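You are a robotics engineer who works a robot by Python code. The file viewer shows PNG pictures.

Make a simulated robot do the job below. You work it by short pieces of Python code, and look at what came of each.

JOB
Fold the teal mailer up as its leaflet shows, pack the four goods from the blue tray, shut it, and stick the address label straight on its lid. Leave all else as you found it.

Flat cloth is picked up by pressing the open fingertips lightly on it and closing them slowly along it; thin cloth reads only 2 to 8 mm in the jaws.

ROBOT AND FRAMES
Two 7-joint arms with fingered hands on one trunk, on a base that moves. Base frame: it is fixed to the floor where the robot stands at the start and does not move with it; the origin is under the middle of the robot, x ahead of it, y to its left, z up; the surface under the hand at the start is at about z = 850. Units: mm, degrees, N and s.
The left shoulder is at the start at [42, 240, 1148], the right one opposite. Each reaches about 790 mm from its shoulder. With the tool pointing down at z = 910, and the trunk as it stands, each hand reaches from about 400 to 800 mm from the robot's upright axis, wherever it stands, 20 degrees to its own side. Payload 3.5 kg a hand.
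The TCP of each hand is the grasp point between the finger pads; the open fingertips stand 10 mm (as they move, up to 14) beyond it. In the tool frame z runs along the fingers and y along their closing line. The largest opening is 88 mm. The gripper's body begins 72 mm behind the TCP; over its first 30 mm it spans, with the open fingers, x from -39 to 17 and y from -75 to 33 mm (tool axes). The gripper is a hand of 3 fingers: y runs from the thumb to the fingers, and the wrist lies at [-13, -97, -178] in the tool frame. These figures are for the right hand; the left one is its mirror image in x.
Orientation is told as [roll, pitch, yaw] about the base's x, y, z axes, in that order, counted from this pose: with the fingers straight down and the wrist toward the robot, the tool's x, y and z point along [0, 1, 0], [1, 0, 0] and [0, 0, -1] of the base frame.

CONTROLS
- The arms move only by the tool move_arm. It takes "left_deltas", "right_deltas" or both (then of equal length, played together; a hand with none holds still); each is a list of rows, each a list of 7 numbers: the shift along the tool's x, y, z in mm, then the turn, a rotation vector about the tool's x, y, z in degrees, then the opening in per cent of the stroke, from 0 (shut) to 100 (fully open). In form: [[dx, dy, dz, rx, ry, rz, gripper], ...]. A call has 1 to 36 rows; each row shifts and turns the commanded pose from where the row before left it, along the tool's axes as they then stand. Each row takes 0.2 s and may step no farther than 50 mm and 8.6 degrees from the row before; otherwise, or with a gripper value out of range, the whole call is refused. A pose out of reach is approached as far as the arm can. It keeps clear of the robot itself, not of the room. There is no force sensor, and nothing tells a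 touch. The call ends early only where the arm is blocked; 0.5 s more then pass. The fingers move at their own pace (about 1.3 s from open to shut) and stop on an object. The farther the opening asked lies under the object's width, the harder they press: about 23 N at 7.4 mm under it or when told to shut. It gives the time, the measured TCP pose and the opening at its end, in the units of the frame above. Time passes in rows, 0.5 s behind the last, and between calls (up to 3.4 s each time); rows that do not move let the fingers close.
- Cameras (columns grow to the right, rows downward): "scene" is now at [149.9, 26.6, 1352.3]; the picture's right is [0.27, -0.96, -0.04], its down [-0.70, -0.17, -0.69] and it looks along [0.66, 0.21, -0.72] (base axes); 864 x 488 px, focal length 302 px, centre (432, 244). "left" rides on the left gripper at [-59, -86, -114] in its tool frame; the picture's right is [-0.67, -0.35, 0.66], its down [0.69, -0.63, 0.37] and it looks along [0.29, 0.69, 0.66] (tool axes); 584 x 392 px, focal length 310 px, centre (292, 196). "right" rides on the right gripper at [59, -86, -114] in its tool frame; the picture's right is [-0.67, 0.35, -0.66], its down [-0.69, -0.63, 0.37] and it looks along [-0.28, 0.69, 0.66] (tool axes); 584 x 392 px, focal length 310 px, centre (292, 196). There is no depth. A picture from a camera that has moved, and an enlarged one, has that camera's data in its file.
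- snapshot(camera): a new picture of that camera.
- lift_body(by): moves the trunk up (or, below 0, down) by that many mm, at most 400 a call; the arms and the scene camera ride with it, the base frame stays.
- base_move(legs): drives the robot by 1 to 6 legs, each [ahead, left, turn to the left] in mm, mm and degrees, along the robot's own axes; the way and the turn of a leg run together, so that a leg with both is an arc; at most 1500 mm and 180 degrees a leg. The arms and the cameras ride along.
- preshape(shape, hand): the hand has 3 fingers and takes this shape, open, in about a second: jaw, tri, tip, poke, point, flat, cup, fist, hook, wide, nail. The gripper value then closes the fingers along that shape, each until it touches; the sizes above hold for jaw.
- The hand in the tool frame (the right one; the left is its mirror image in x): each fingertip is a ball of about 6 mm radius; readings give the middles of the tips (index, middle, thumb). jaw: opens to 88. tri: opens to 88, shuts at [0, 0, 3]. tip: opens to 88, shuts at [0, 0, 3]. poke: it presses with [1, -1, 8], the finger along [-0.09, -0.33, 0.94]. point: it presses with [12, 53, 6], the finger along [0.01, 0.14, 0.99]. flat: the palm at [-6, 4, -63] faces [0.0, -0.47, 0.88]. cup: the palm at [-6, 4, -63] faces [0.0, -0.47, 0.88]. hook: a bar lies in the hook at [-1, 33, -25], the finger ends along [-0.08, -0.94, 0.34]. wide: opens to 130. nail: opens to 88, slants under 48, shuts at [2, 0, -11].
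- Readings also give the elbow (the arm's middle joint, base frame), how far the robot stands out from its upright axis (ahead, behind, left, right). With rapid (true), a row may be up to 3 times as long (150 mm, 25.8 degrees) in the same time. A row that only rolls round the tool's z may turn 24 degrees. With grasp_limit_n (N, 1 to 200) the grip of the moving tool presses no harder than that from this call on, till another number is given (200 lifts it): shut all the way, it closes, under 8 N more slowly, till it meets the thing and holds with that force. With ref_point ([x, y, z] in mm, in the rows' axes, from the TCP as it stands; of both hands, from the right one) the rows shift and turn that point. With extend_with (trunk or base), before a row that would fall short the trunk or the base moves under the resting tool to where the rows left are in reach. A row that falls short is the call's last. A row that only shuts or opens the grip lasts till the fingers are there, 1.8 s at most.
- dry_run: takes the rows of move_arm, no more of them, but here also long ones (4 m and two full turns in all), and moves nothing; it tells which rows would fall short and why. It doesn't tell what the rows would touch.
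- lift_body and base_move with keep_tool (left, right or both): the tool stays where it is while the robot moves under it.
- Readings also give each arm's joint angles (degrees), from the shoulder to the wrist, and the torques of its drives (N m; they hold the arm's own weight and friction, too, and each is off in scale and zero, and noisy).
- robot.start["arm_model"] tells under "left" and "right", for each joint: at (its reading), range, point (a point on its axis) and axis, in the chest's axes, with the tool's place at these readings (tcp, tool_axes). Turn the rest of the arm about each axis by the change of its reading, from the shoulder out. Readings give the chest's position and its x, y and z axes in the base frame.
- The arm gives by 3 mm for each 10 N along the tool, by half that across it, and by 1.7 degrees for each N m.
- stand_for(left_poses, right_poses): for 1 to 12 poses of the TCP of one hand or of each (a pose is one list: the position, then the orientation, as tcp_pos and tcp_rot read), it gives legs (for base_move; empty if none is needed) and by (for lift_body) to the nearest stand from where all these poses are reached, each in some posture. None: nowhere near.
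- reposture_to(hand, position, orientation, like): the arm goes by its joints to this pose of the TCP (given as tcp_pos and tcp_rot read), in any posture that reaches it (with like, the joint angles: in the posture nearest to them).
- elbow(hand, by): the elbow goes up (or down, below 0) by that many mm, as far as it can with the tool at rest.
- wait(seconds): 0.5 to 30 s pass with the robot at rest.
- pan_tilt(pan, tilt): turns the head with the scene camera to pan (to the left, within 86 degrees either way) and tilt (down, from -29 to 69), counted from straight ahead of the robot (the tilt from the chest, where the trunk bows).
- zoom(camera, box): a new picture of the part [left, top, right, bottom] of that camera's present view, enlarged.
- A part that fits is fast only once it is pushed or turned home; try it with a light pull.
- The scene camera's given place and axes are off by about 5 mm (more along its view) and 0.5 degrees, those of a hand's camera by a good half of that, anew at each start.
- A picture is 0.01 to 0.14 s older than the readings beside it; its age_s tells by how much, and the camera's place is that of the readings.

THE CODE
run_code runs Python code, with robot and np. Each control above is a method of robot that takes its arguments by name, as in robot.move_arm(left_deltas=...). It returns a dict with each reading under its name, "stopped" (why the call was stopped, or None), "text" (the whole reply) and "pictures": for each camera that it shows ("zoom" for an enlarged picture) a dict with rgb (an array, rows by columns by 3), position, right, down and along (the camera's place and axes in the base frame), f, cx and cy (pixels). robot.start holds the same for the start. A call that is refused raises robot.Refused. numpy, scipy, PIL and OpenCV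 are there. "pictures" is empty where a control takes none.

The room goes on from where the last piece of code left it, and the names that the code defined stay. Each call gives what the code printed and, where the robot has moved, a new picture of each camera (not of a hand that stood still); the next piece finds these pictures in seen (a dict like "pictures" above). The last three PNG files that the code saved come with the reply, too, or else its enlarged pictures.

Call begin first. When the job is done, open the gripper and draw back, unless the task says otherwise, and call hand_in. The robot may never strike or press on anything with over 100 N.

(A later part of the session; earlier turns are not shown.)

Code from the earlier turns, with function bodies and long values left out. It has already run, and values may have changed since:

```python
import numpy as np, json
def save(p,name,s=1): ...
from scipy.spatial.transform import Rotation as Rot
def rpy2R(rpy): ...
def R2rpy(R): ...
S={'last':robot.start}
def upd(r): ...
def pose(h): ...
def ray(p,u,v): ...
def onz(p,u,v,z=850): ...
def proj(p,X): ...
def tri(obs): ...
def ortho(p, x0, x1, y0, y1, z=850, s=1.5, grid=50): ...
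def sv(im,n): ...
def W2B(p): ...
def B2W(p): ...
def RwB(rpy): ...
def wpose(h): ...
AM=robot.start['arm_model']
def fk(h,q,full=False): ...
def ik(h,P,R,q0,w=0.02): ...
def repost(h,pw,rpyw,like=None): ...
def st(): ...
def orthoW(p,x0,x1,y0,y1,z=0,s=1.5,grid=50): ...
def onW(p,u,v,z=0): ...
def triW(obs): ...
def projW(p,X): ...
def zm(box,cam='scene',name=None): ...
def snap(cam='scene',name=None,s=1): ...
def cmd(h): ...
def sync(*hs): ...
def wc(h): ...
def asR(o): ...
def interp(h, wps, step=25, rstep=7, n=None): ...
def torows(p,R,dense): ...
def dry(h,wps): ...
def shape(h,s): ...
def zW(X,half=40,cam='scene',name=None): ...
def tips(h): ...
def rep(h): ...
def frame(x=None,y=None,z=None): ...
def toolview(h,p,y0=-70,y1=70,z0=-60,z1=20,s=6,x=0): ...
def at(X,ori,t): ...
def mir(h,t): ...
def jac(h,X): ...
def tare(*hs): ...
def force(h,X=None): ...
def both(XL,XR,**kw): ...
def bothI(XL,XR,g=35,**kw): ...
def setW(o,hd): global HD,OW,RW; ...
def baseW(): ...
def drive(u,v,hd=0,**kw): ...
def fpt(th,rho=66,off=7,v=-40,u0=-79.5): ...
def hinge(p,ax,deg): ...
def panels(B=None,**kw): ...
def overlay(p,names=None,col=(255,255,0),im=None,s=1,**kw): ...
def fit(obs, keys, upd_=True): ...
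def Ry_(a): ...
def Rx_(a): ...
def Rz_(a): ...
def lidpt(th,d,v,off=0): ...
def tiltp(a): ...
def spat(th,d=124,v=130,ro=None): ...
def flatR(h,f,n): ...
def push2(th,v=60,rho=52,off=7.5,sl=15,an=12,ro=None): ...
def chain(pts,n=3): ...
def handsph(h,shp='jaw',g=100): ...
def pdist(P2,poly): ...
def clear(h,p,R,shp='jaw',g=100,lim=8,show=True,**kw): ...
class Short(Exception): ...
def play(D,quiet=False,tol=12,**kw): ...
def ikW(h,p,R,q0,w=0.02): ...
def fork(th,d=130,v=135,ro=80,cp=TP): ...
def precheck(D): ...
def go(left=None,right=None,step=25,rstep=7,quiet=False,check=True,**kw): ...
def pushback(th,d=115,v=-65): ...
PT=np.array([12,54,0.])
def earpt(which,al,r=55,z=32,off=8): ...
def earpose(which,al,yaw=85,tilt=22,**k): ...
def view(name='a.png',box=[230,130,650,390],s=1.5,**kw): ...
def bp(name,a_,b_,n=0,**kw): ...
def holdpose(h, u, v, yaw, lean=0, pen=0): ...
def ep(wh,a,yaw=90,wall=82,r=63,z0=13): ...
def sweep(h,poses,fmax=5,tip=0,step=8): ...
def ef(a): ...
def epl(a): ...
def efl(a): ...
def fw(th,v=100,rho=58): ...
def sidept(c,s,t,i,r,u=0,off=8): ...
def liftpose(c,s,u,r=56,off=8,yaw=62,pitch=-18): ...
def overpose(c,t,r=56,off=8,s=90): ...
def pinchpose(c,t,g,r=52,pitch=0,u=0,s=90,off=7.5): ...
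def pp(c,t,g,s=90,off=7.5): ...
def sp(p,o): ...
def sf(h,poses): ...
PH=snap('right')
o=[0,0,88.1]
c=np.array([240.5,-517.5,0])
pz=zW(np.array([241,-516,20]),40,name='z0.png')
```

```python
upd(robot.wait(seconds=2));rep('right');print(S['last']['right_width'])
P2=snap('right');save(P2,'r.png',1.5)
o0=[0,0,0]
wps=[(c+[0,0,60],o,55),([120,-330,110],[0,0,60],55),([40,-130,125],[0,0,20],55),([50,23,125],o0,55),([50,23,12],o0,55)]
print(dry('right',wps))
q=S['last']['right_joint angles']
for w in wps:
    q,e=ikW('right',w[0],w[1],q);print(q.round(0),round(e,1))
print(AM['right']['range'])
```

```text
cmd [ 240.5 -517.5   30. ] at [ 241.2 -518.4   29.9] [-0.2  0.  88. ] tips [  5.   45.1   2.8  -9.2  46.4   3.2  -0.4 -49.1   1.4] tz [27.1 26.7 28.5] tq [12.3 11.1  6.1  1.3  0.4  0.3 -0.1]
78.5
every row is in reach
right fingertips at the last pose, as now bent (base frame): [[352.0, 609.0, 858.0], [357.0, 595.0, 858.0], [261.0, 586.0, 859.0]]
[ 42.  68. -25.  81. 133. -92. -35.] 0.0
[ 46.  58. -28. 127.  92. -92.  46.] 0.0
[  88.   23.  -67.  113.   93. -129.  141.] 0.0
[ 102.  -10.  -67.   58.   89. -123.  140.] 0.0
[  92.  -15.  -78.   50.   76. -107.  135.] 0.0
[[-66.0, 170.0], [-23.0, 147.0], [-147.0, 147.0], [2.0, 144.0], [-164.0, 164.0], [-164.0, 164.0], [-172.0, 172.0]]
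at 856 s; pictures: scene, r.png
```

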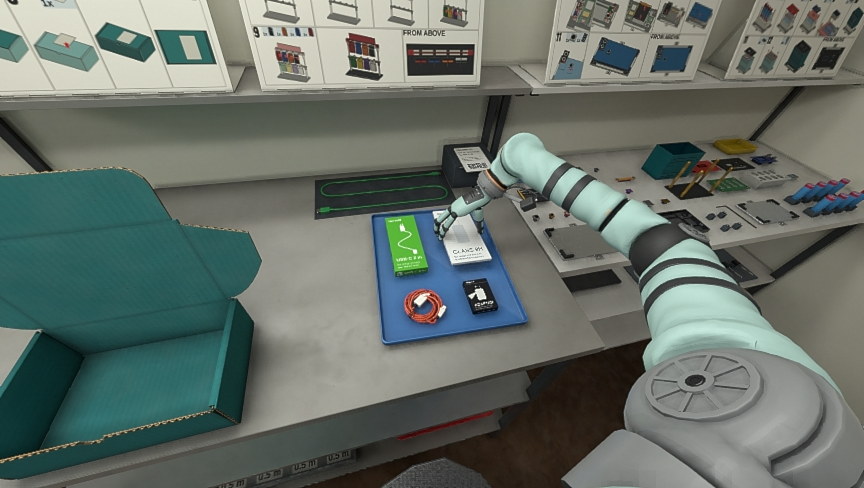

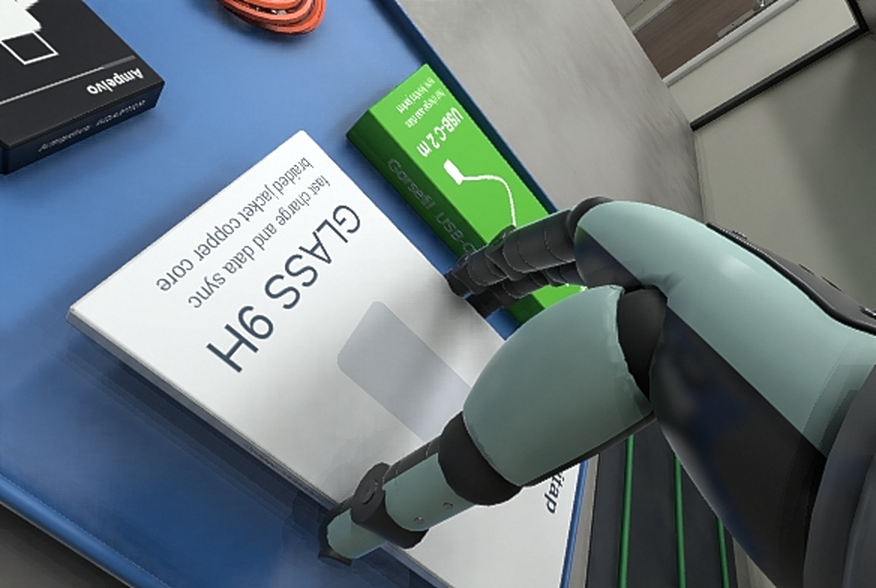

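```python
wps=[(c+[0,0,62],o,55),([170,-460,70],[0,0,78],55),([90,-340,105],[0,0,55],55),([15,-150,120],[0,0,15],55),([45,22,120],o0,55)]
go(right=wps,step=16,rstep=4,quiet=True);st();print(S['last']['right_width'])
upd(robot.pan_tilt(pan=15,tilt=45))
pz=zW(np.array([45,23,70]),110,name='z0.png');sv(overlay(pz),'a.png')
```

```text
left W [-260.5  260.5  150.5] [ -0.2   0.1 -30.2] w 80.4 jaw q [ -23.   55.   64.  113.  152. -132.    1.] elb [-525.  171.  168.]
right W [ 45.2  22.4 119.5] [-0.1  0.1 -0.1] w 72.7 wide q [ 106.   -7.  -74.   61.   95. -118.  143.] elb [ -15. -277.  313.]
t 867.9 stopped None chest [-332.9 -291.1  299.3]
72.7
at 870 s; pictures: scene, right, z0.png, a.png
```

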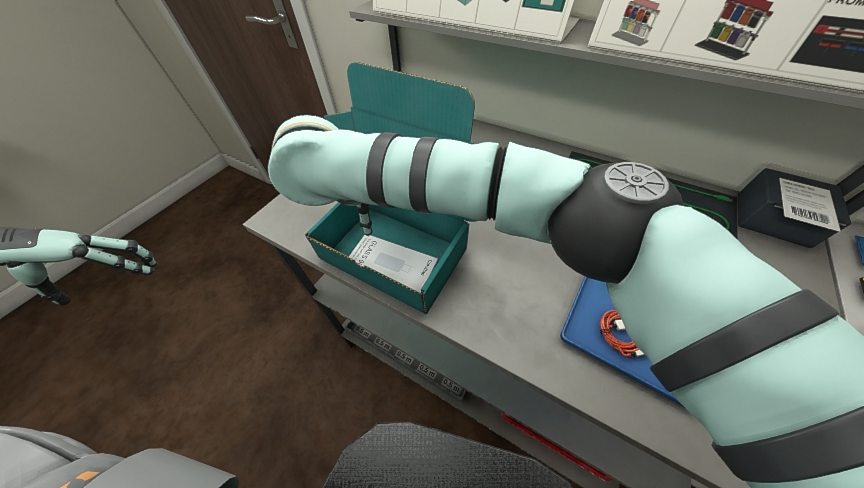

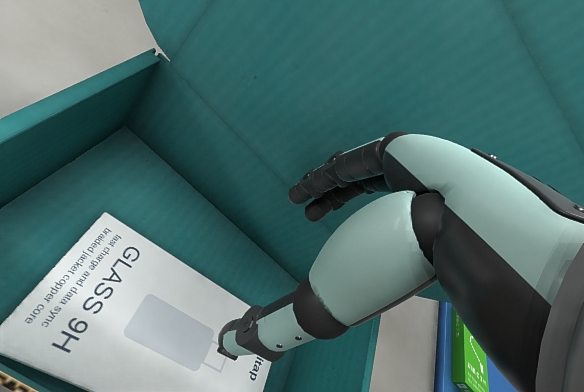

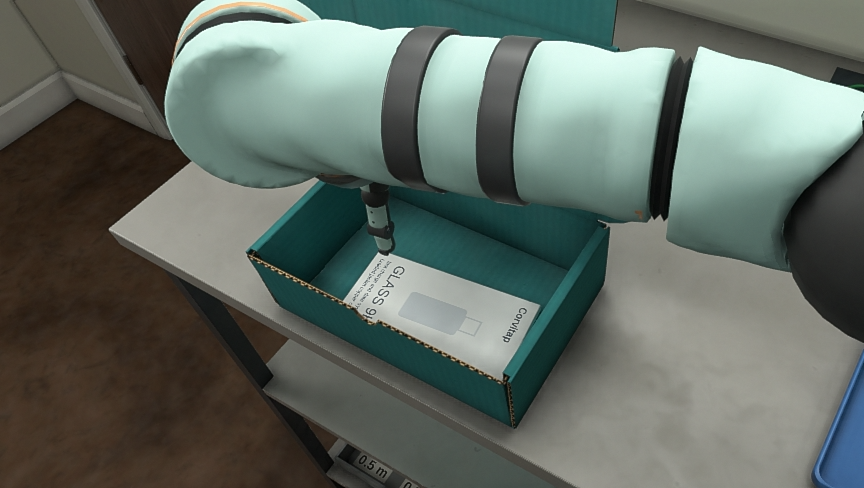

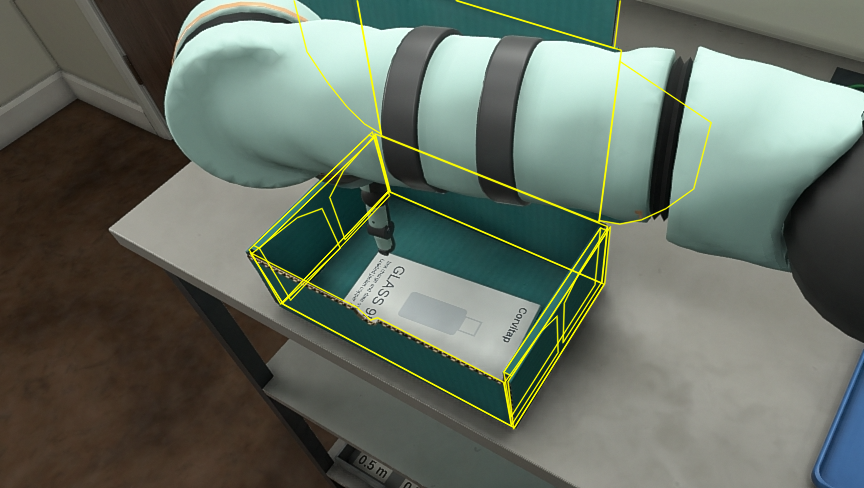

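```python
PH=snap('right')
print(triW([(PH,105,213),(pz,381,254)]))
for nm,(P_,x,y) in dict(bl=(PH,105,213),br=(PH,271,365),l=(PH,0,326),bl2=(pz,381,254),br2=(pz,541,305),l2=(pz,344,302),r2=(pz,502,378)).items(): print(nm,onW(P_,x,y,9.5))
pz1=zW(np.array([35,10,20]),55,name='z0.png')
```

```text
(array([52.6, 99.2,  4.8]), [1.2, 1.2])
bl [51.9 98.6  9.5]
br [ 39.2 -70.5   9.5]
l [-25.8  91.    9.5]
bl2 [48.7 95.8  9.5]
br2 [ 70.7 -64.4   9.5]
l2 [-11.3  91.1   9.5]
r2 [ -7.4 -72.    9.5]
at 873 s; pictures: z0.png
```

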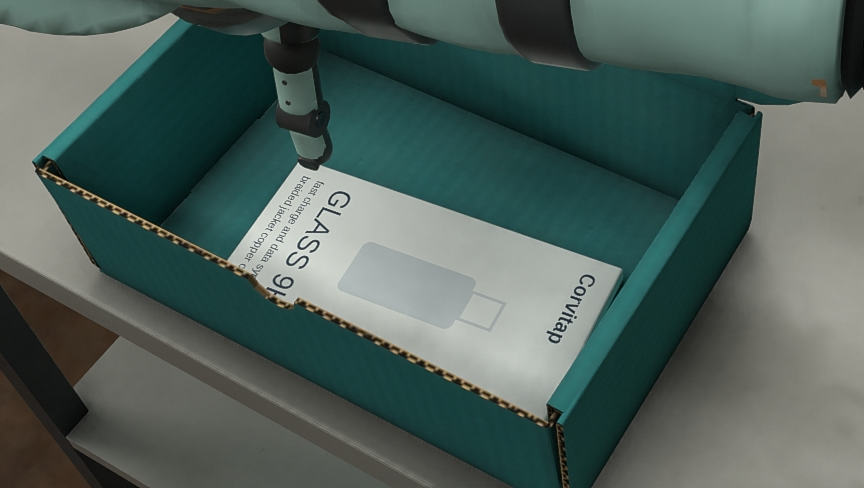

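```python
upd(robot.move_arm(right_deltas=[[0,0,0,0,0,0,100]],grasp_limit_n=200))
shape('right','jaw')
p1,R1=holdpose('right',15,12,94,0,2);p1[2]+=7.5
p2,R2=holdpose('right',64,20,88,0,2);p2[2]+=7.5
print(p1,p2)
clear('right',p1,R1,'jaw',100,12);clear('right',p2,R2,'jaw',100,12)
wps=[([20,10,125],[0,0,45],100),(p1+[0,0,105],R1,100),(p1+[0,0,12],R1,100)]
print(dry('right',wps+[(p1,R1,100),(p2,R2,100)]))
```

```text
[15.  12.  17.1] [64.  20.  17.1]
{'thumb-floor': 6, 'index-floor': 7, 'middle-floor': 7, 'thumb-TABLE': 8, 'index-TABLE': 9, 'middle-TABLE': 9}
{'thumb-floor': 6, 'index-floor': 7, 'middle-floor': 7, 'thumb-TABLE': 8, 'index-TABLE': 9, 'middle-TABLE': 9}
every row is in reach
right fingertips at the last pose, as now bent (base frame): [[311.0, 641.0, 864.0], [325.0, 646.0, 864.0], [331.0, 546.0, 865.0]]
at 878 s; pictures: scene, right
```

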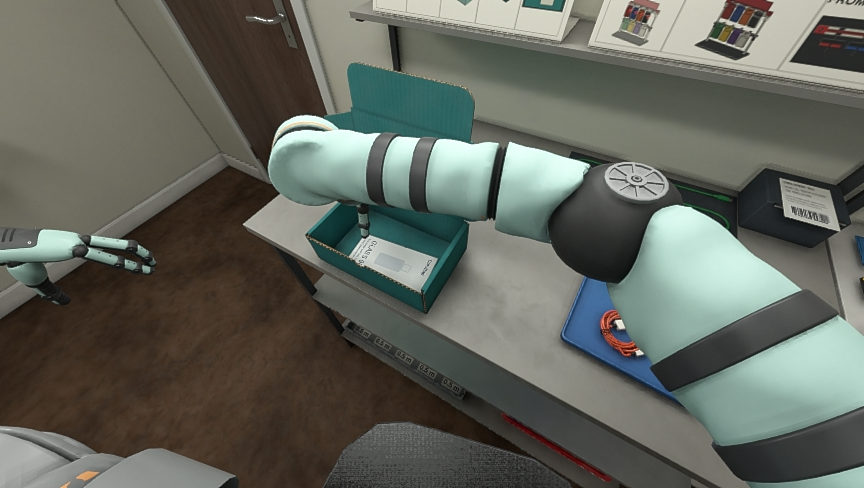

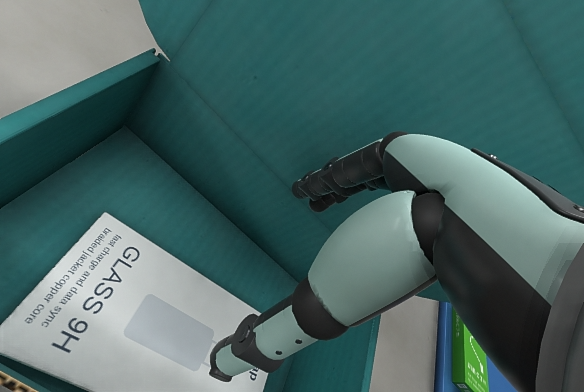

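```python
go(right=wps,quiet=True);tare('right');st()
go(right=[(p1,R1,100)],step=5,quiet=True);rep('right');print(force('right'))
pm=p1+(p2-p1)*0.4
go(right=[(pm,R1,100)],step=4,quiet=True);rep('right');print(force('right'))
pz=zW(np.array([45,23,40]),70,name='z0.png');sv(overlay(pz),'a.png')
```

```text
left W [-261.5  260.8  150.5] [ -0.2   0.1 -30.2] w 80.4 jaw q [ -23.   55.   64.  112.  152. -132.    1.] elb [-525.  171.  168.]
right W [13.4 14.3 27.3] [-0.  -0.9 93.9] w 81.4 jaw q [ 81.   8. -70.  77.  84. -61.  21.] elb [  41. -377.  211.]
t 884.3 stopped None chest [-332.9 -291.3  299.5]
cmd [15.  12.  17.1] at [13.6 12.8 19.2] [-0.2 -1.3 94. ] tips [  5.6  47.6   3.   -9.6  49.7   3.1   0.3 -49.3   1.4] tz [17.3 17.3 16.7] tq [11.9  3.   3.1  0.8 -0.  -0.5 -0.1]
[ 0.4 -0.2  9.7]
cmd [34.6 15.2 17.1] at [32.7 16.6 19.6] [-0.2 -1.3 94.1] tips [  5.6  47.6   3.   -9.8  52.    3.2   1.1 -46.8   1.5] tz [17.7 17.6 17. ] tq [13.8  3.9  3.9 -0.2 -0.5 -0.7 -0.1]
[-2.3  1.   7.3]
at 888 s; pictures: scene, right, z0.png, a.png
```

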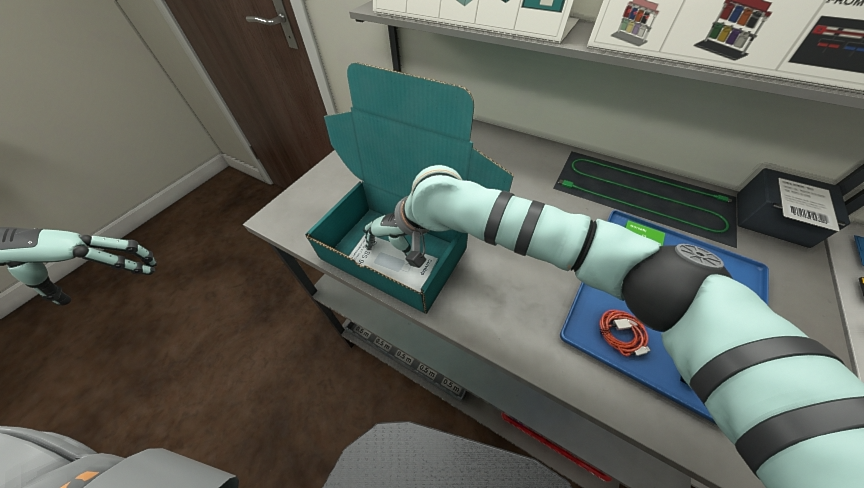

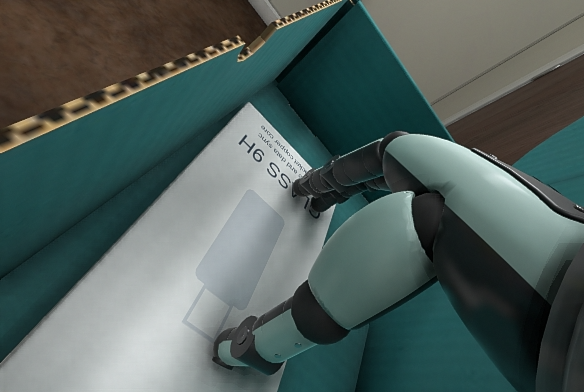

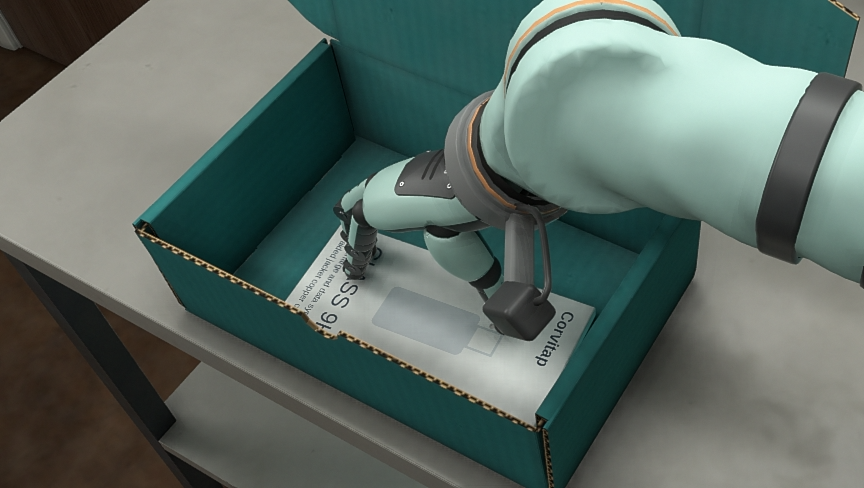

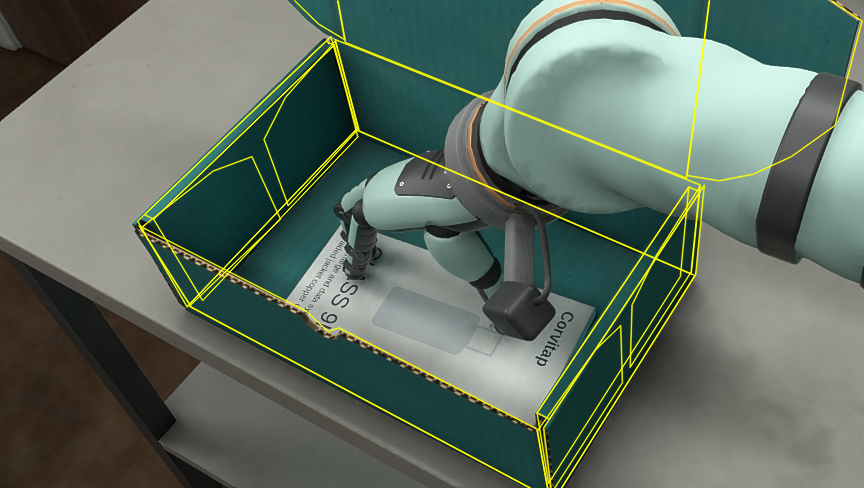

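```python
PH=snap('right')
print('front edge',onW(PH,250,102,9.5),onW(PH,0,365,9.5),'wall foot',onW(PH,0,279,2),onW(PH,275,82,2))
TH=np.array([0,-50,1.])
def thumbpose(X,yaw=80,pitch=-9,lean=20):
    R=rpy2R([0,0,yaw]);R=Rot.from_rotvec(np.radians(lean)*np.array([0,1,0])).as_matrix()@rpy2R([0,pitch,yaw])
    return (np.array(X,float)-R@TH,R)
for yaw,pitch,lean in [(80,-9,20),(75,-9,15),(75,-10,25)]:
    p,R=thumbpose([-26.5,-58,10],yaw,pitch,lean)
    print(yaw,pitch,lean,p,[(p+R@np.array(t)).round(0) for t in ([5,49,2],[-9,50,3])]);clear('right',p,R,'jaw',100,10)
```

```text
front edge [-32.1  91.8   9.5] [-16.2 -69.9   9.5] wall foot [-34.9 -54.3   2. ] [-33.8 143.6   2. ]
80 -9 20 [-15.5  -9.5  15.4] [array([-10.,  39.,  19.]), array([ 3., 38., 14.])]
{'thumb-floor': 1, 'middle-floor': 6, 'thumb-f': 3, 'thumb-TABLE': 3, 'middle-TABLE': 8}
75 -9 15 [-11.9 -10.4  15.2] [array([-3., 38., 19.]), array([10., 35., 14.])]
{'thumb-floor': 1, 'index-floor': 10, 'middle-floor': 6, 'thumb-f': 3, 'thumb-TABLE': 3, 'middle-TABLE': 8}
75 -10 25 [-10.9 -10.6  13.4] [array([-1., 38., 16.]), array([11., 35.,  9.])]
{'thumb-floor': 1, 'index-floor': 7, 'middle-floor': 1, 'thumb-f': 3, 'flange-sr': 7, 'flange-tr': 7, 'flange-ir': 7, 'thumb-TABLE': 3, 'index-TABLE': 9, 'middle-TABLE': 3}
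at 890 s; pictures: none, as the robot has not moved
```

```python
p,R=thumbpose([-26.8,-55,10.3],83,-13,14)
print(p,[(p+R@np.array(t)).round(0) for t in ([5,49,2],[-9,50,3])]);clear('right',p,R,'jaw',100,10)
pc,Rc=wc('right')
go(right=[(pc+[0,0,25],Rc,100),(p+[14,0,32],R,100),(p+[3,0,18],R,100)],step=12,quiet=True);tare('right');print(tips('right'))
go(right=[(p+[0,0,8],R,100),(p,R,100)],step=4,quiet=True);rep('right');print(force('right'),tips('right'))
```

```text
[-18.1  -6.9  20.7] [array([-15.,  42.,  29.]), array([-2., 41., 25.])]
{'thumb-floor': 1, 'thumb-f': 3, 'thumb-TABLE': 3}
[[-11.3  40.6  45.9]
 [  4.2  40.   42.5]
 [-22.4 -55.1  29. ]]
cmd [-18.1  -6.9  20.7] at [-18.9  -5.9  19.9] [ 14.2 -10.7  79.8] tips [  5.6  47.6   3.  -10.2  49.1   2.9   0.1 -50.    0.2] tz [27.2 23.8 10.5] tq [14.6  1.3  5.8  2.1 -0.1  0.5 -0.2]
[ 0.2 -4.3  3.4] [[-16.6  41.5  27.2]
 [ -1.2  40.9  23.8]
 [-27.7 -54.2  10.5]]
at 897 s; pictures: scene, right
```

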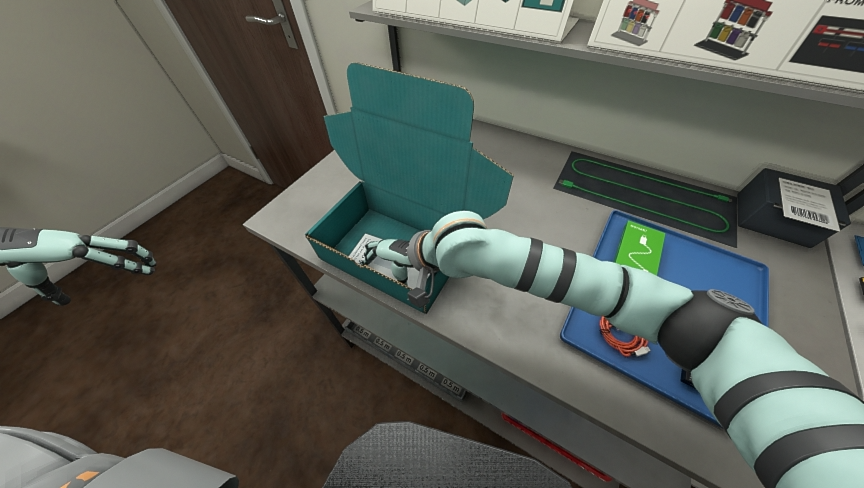

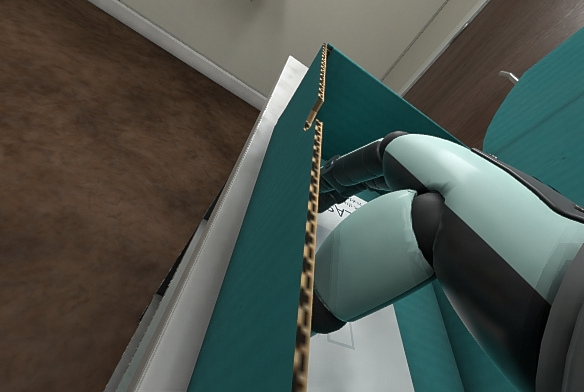

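```python
go(right=[(p+[26,4,0.5],R,100)],step=4,quiet=True);rep('right');print(force('right'),tips('right'))
go(right=[(p+[23,4,1],R,100),(p+[25,4,22],R,100),(p+[45,10,100],rpy2R([0,0,88]),100)],step=12,quiet=True)
PH=snap('right')
pz=zW(np.array([45,23,40]),70,name='z0.png');sv(overlay(pz),'a.png')
```

```text
cmd [ 7.9 -2.9 21.2] at [ 8.2 -3.4 21.2] [ 14.2 -10.7  79.8] tips [  5.6  47.6   3.  -10.2  49.1   2.9   0.1 -50.    0.2] tz [28.5 25.1 11.8] tq [15.3  1.9  6.2  1.8 -0.1  0.5 -0.1]
[-0.2 -2.8  1.9] [[ 10.5  44.   28.5]
 [ 26.   43.4  25.1]
 [ -0.6 -51.7  11.8]]
at 905 s; pictures: scene, right, z0.png, a.png
```

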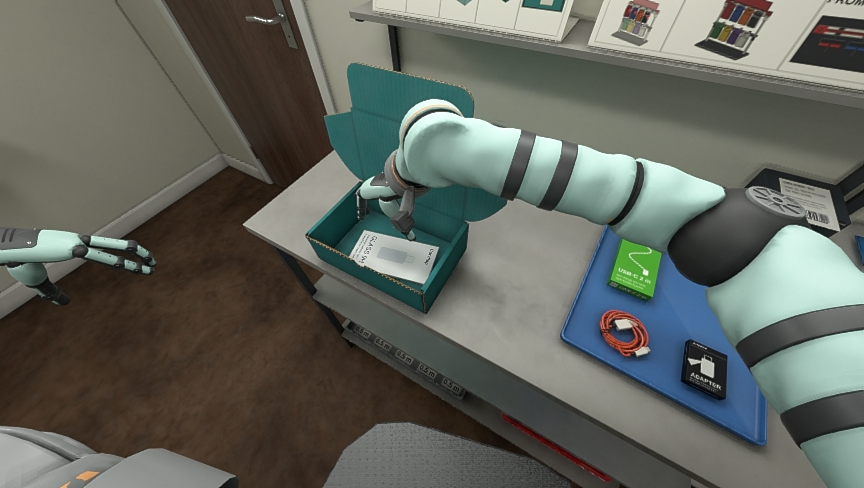

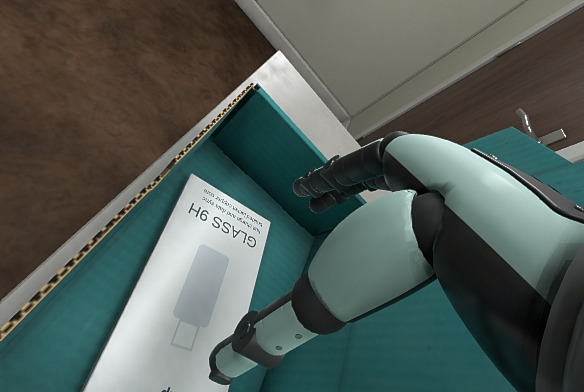

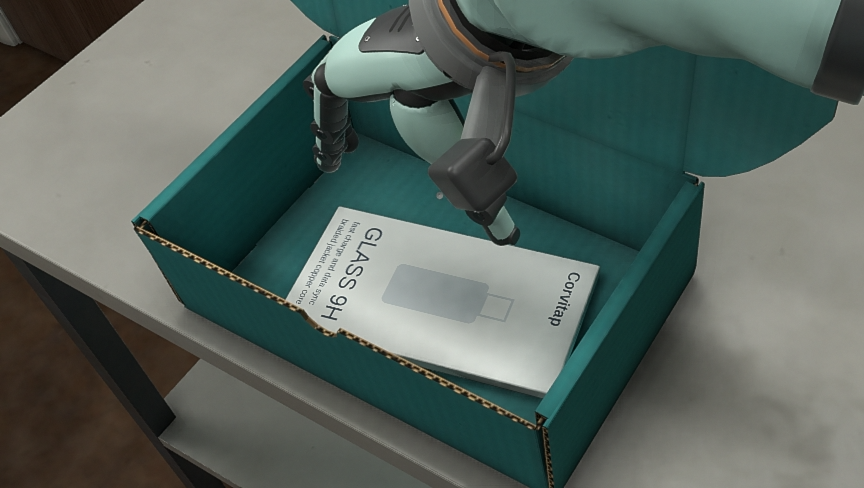

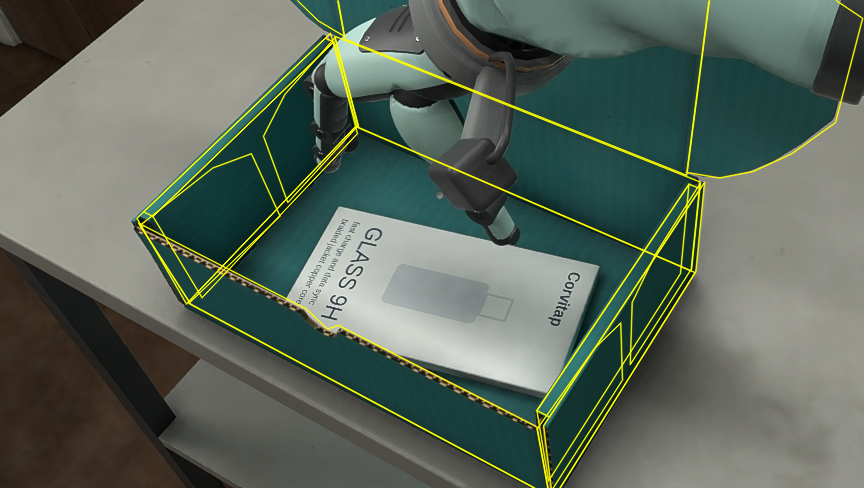

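```python
A=onW(PH,192,174,9.5);B=onW(PH,271,222,9.5);C=onW(PH,85,391,9.5)
print(A,B,C,onW(pz,338,207,9.5),onW(pz,599,266,9.5),onW(pz,548,394,9.5))
e=(C-A)/np.linalg.norm(C-A);n=np.array([-e[1],e[0],0]);print('yaw',np.degrees(np.arctan2(n[1],n[0])),'centre',A+e*82.5+n*44.5)
for d in (60,70,82): print(d,A+e*d)
```

```text
[-25.6  86.8   9.5] [ 60.  106.3   9.5] [  9.2 -68.9   9.5] [ 58.2 107.9   9.5] [ 95.4 -52.7   9.5] [  9.3 -70.3   9.5]
yaw 12.590495434092805 centre [35.8 16.   9.5]
60 [-12.5  28.3   9.5]
70 [-10.3  18.5   9.5]
82 [-7.7  6.8  9.5]
at 905 s; pictures: none, as the robot has not moved
```

```python
shape('right','point')
def ptpose(X,yaw=88,pitch=4,lean=12):
    R=Rot.from_rotvec(np.radians(lean)*np.array([0,1,0])).as_matrix()@rpy2R([0,pitch,yaw])
    return (np.array(X,float)-R@np.array(PT),R)
path=[([-22,30,35],12),([-22.5,30,10.5],12),([-14,48,10.5],12),([-4,68,10.5],10),([10,70,10.5],6),([20,70,10.5],4)]
W_=[]
for X,l in path:
    p,R=ptpose(X,lean=l);W_.append((p,R,100));clear('right',p,R,'point',100,8)
go(right=[(W_[0][0]+[10,0,50],W_[0][1],100),W_[0]],step=15,quiet=True);tare('right');print(tips('right'))
go(right=W_[1:2],step=5,quiet=True);print(force('right'),tips('right'))
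go(right=W_[2:],step=5,quiet=True);print(force('right'),tips('right'))
PH=snap('right')
pz=zW(np.array([45,23,40]),70,name='z0.png')
```

```text
{}
{'index-floor': 2, 'thumb-f': 7, 'index-f': 7, 'index-TABLE': 4}
{'index-floor': 2, 'index-TABLE': 4}
{'index-floor': 2, 'index-TABLE': 4}
{'index-floor': 2, 'index-TABLE': 4}
{'index-floor': 2, 'index-TABLE': 4}
[[-22.3  31.5  34.3]
 [  5.8 -24.3  80.9]
 [-22.1   6.1  58.4]]
[ 0.1 -1.2  1.5] [[-22.3  30.   10.2]
 [  5.8 -25.7  56.8]
 [-22.1   4.7  34.3]]
[ 0.  -0.2  0.9] [[20.5 69.   9.6]
 [42.1 13.1 59.4]
 [17.4 43.6 33.4]]
at 918 s; pictures: scene, right, z0.png
```

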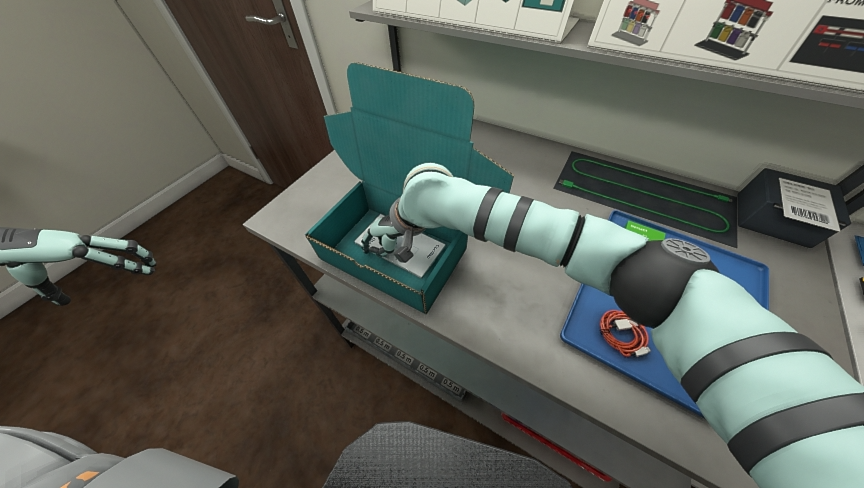

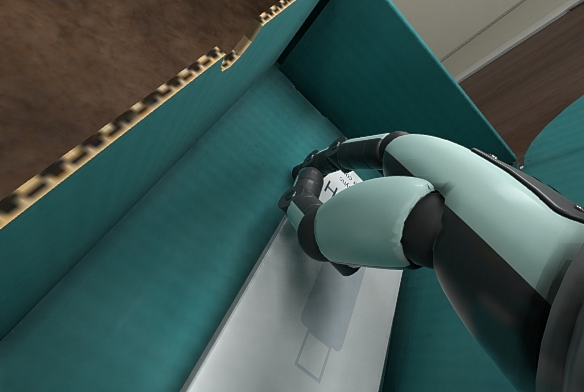

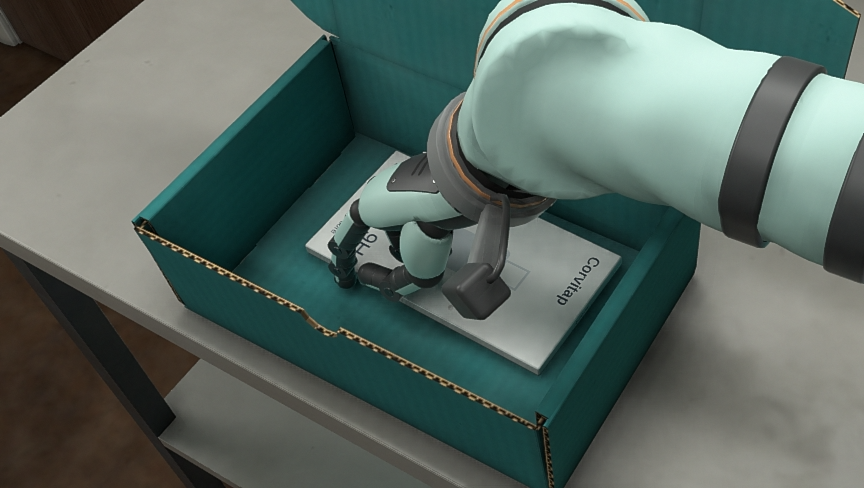

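```python
print([onW(pz,x,y,9.5).round(0) for x,y in [(305,244),(396,151),(621,256),(539,368)]])
p,R=wc('right')
go(right=[(p+[-4,0,3],R,100),(p+[-4,0,110],R,100),([20,-150,130],[0,0,88],100),([120,-330,120],[0,0,88],100)],quiet=True)
shape('right','jaw')
cg=np.array([250,-392.6,0]);og=[0,0,88.2]
go(right=[(cg+[0,0,70],og,100)],quiet=True)
upd(robot.pan_tilt(pan=-22,tilt=40))
PH=snap('right');pz=zW(np.array([230,-400,20]),50,name='z0.png');rep('right')
```

```text
[array([ 26., 108.,  10.]), array([113., 104.,  10.]), array([108., -60.,  10.]), array([ 21., -58.,  10.])]
cmd [ 250.  -392.6   70. ] at [ 250.7 -392.8   68.9] [ 0.2  0.  88.2] tips [  5.   49.1   1.8  -9.3  49.1   4.3  -0.5 -50.    0.8] tz [67.1 64.6 68.1] tq [15.4  8.1  6.7  0.5  0.3  0.2 -0.1]
at 931 s; pictures: scene, right, z0.png
```

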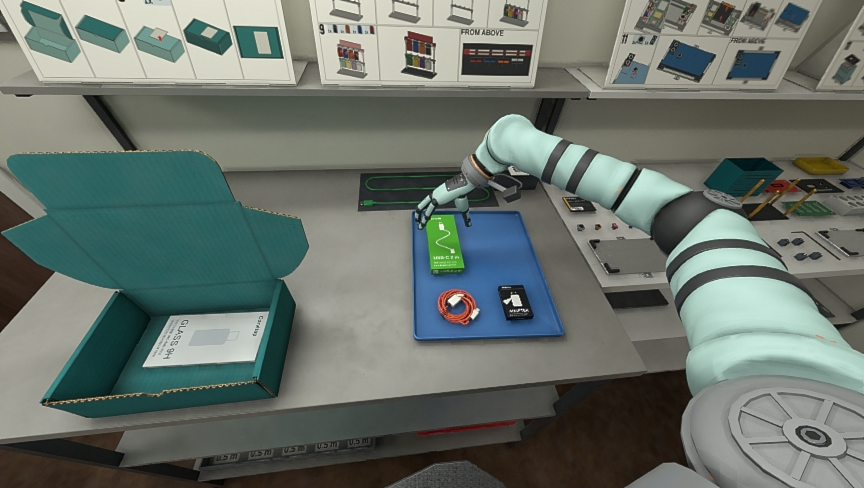

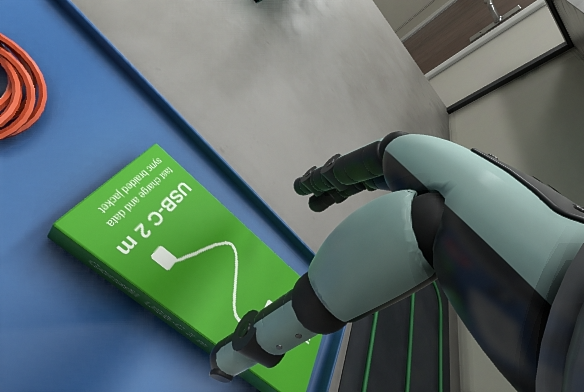

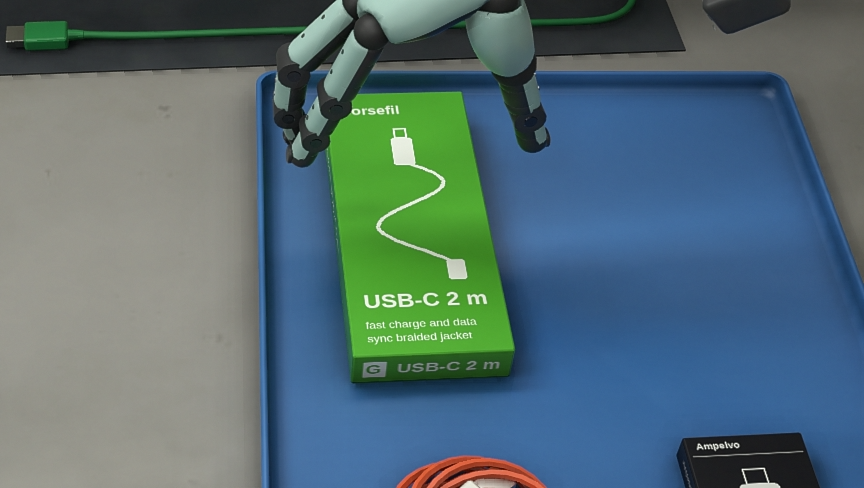

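```python
print(triW([(PH,157,143),(pz,353,358)]),triW([(PH,53,222),(pz,515,350)]),onW(pz,461,92,21.5),onW(PH,297,275,21.5))
go(right=[(cg+[0,0,14],og,96)],step=10,quiet=True);print(tips('right'))
go(right=[(cg+[0,0,14.5],og,80),(cg+[0,0,14.5],og,60),(cg+[0,0,14.5],og,60)],quiet=True,grasp_limit_n=20);rep('right');print(S['last']['right_width'])
go(right=[(cg+[0,0,40],og,60)],step=6,quiet=True);rep('right');print(S['last']['right_width'])
upd(robot.wait(seconds=2));print(S['last']['right_width'])
pz=zW(np.array([230,-400,30]),50,name='z0.png')
```

```text
(array([ 168.3, -357.4,   22. ]), [0.9, 0.9]) (array([ 165.9, -425.3,   23.8]), [1.5, 1.5]) [ 328.4 -428.2   21.5] [ 291.4 -363.3   21.5]
[[ 245.1 -343.6   11.1]
 [ 260.8 -344.3   11. ]
 [ 247.3 -440.8   11.5]]
cmd [ 250.  -392.6   14.5] at [ 249.5 -393.9   14.2] [ 0.2  0.  88.2] tips [  5.1  36.7   3.4  -9.3  37.6   3.1   0.2 -36.2   3.2] tz [10.8 11.1 11. ] tq [15.6  8.3  6.5  0.5  0.3  0.3 -0.1]
66.8
cmd [ 250.  -392.6   40. ] at [ 249.5 -392.3   40.6] [ 0.1  0.  88.2] tips [  5.1  36.7   3.4  -9.3  37.6   3.1   0.6 -37.5   2.2] tz [37.2 37.5 38.4] tq [15.4  8.   6.6  0.6  0.3  0.3 -0.1]
64.5
64.5
at 942 s; pictures: scene, right, z0.png
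```

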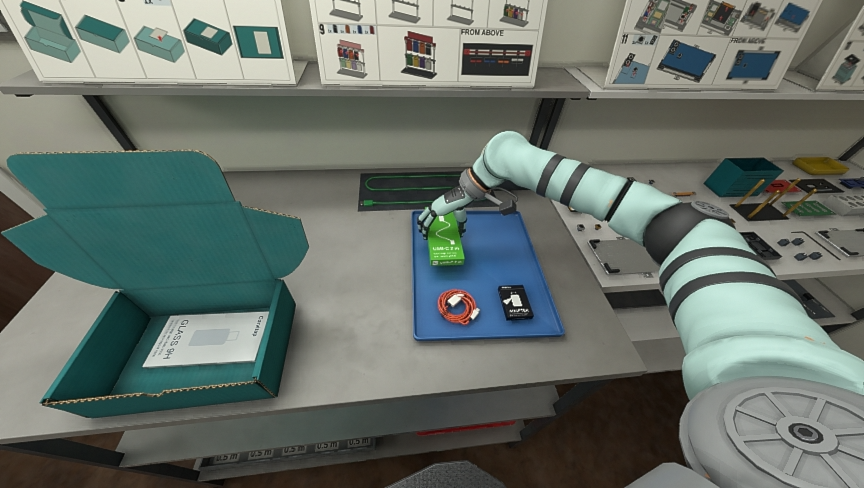

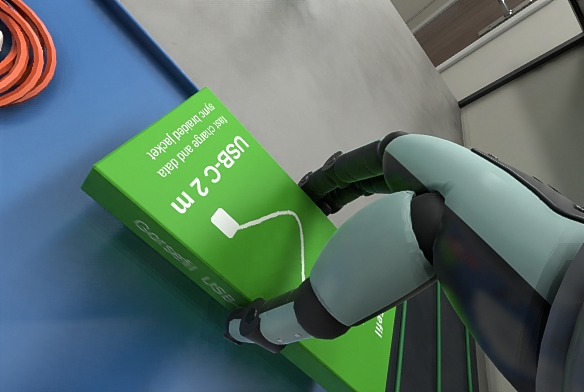

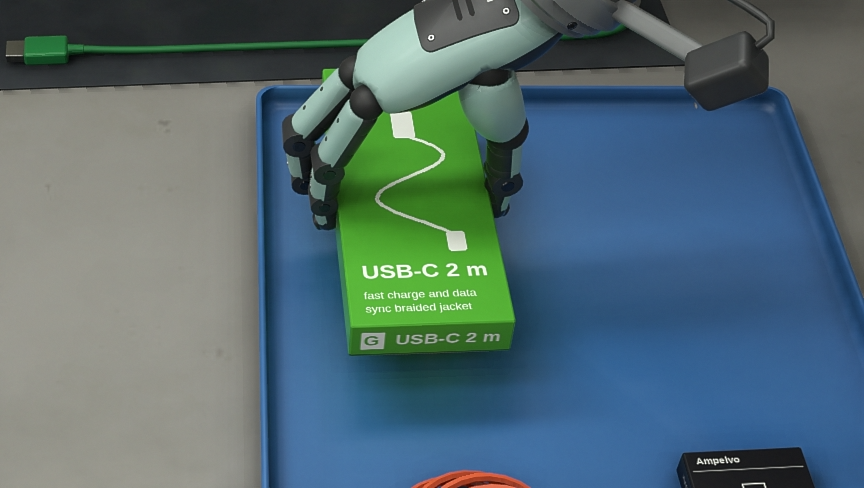

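```python
wps=[(cg+[0,0,60],og,60),([110,-340,90],[0,0,60],60),([15,-160,118],[0,0,15],60),([45,22,115],o0,60)]
go(right=wps,step=18,rstep=5,quiet=True);print(S['last']['right_width'])
clear('right',np.array([62,22,21.]),o0,'jaw',88,12)
go(right=[([60,22,70],o0,60),([61,22,32],o0,60)],step=12,quiet=True);tare('right');rep('right');print(S['last']['right_width'])
upd(robot.pan_tilt(pan=15,tilt=45))
```

```text
63.5
{'thumb-floor': 11, 'index-floor': 10, 'middle-floor': 10, 'index-b': 9, 'middle-b': 6}
cmd [61. 22. 32.] at [60.9 23.1 30.5] [0.1 0.2 0.3] tips [  5.1  36.7   3.4  -9.1  37.4   2.6  -0.1 -36.7   2.6] tz [27.  27.8 28. ] tq [15.1  4.8  5.2 -0.4 -0.5 -0.3 -0.1]
62.8
at 956 s; pictures: scene, right
```

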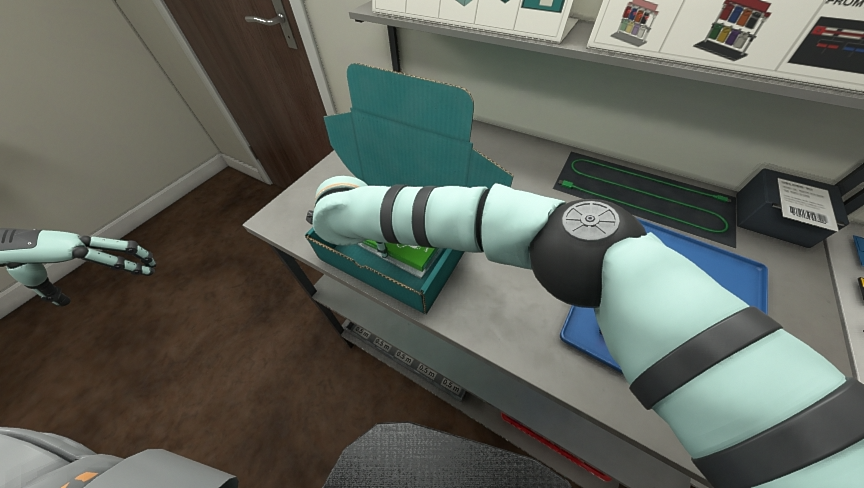

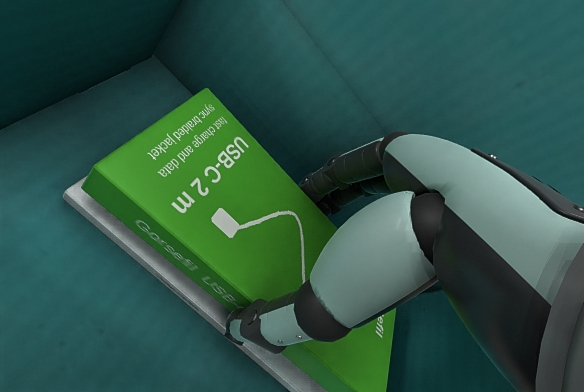

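```python
go(right=[([62,22,21],o0,60)],step=4,quiet=True);rep('right');print(force('right'))
go(right=[([62,22,21],o0,75),([62,22,22],o0,88),([62,22,22],o0,88)],quiet=True);rep('right')
go(right=[([62,22,45],o0,88),([52,22,115],o0,88)],step=15,quiet=True)
ca=np.array([88.5,-508.5,0]);oa=[0,0,88]
go(right=[([20,-160,120],[0,0,20],88),([90,-380,110],[0,0,70],88),(ca+[0,0,70],oa,80)],quiet=True)
upd(robot.pan_tilt(pan=-22,tilt=45))
PH=snap('right');pz=zW(np.array([90,-450,10]),50,name='z0.png');rep('right')
```

```text
cmd [62. 22. 21.] at [60.7 21.8 20.6] [0. 0. 0.] tips [  5.1  36.7   3.4  -9.1  37.4   2.6  -1.6 -37.1   3.5] tz [17.2 18.  17.1] tq [12.7  4.2  4.2 -0.8  0.2  0.  -0.1]
[0.2 0.3 6.7]
cmd [62. 22. 22.] at [61.  22.  20.1] [ 0.   0.1 -0.1] tips [  4.8  43.3   4.4  -8.8  45.9   3.4  -0.2 -46.    1.9] tz [15.6 16.6 18.3] tq [13.6  5.6  5.  -0.6 -0.4 -0.1 -0.1]
cmd [  88.5 -508.5   70. ] at [  89.1 -508.4   67.3] [-0.1  0.1 87.9] tips [  5.4  40.9   2.4  -9.2  40.3   2.9   0.1 -42.1   2.9] tz [64.8 64.3 64.5] tq [ 6.9  8.3  5.5 -0.2  0.2  0.2 -0.1]
at 971 s; pictures: scene, right, z0.png
```

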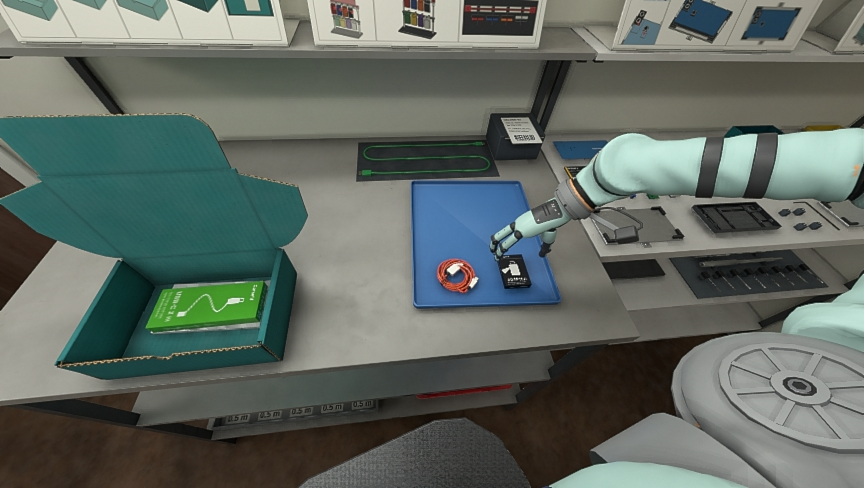

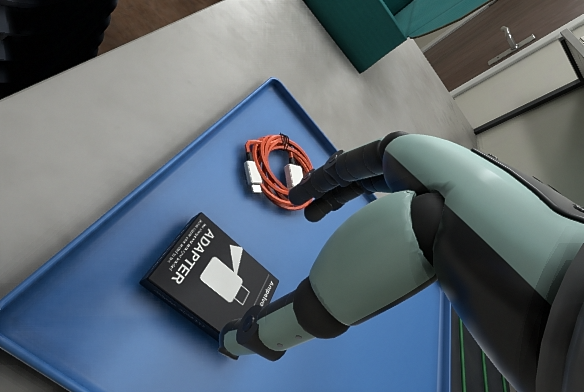

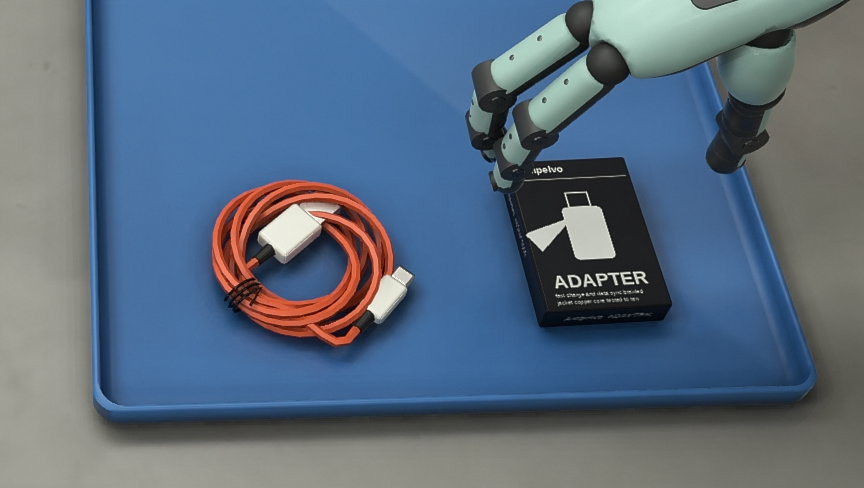

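```python
print(triW([(PH,201,212),(pz,545,312)]),triW([(PH,140,280),(pz,672,306)]),onW(pz,624,157,17),onW(PH,279,280,17))
sv(orthoW(pz,30,150,-450,-340,z=10,s=6,grid=20),'a.png')
ca=np.array([88,-508.7,0])
go(right=[(ca+[0,0,14],oa,74)],step=10,quiet=True);print(tips('right'))
go(right=[(ca+[0,0,14],oa,58),(ca+[0,0,14],oa,38),(ca+[0,0,14],oa,38)],quiet=True,grasp_limit_n=20);rep('right');print(S['last']['right_width'])
go(right=[(ca+[0,0,40],oa,38)],step=6,quiet=True);rep('right');print(S['last']['right_width'])
upd(robot.wait(seconds=1.5));print(S['last']['right_width'])
```

```text
(array([  55.4, -483.9,   14.7]), [0.3, 0.3]) (array([  53.4, -535.3,   12.4]), [1.2, 1.2]) [ 121.9 -535.    17. ] [ 125.1 -486.9   17. ]
[[  84.6 -471.1    9.3]
 [  97.6 -470.8   10.4]
 [  85.9 -547.8   10.1]]
cmd [  88.  -508.7   14. ] at [  87.7 -509.1   13.4] [-0.2  0.  87.8] tips [  5.7  28.3   2.9  -8.7  28.2   3.1  -0.5 -27.    1.4] tz [10.5 10.3 12. ] tq [ 6.2  7.8  4.1  0.  -0.2 -0.1 -0.1]
41.3
cmd [  88.  -508.7   40. ] at [  87.4 -508.2   39.5] [-0.2  0.  87.8] tips [  5.7  28.3   2.9 -10.5  28.4   3.8  -0.5 -27.    1.4] tz [36.6 35.7 38.1] tq [ 7.8  8.1  5.7 -0.5  0.2  0.1 -0.1]
40.7
40.7
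at 981 s; pictures: scene, right, a.png
```

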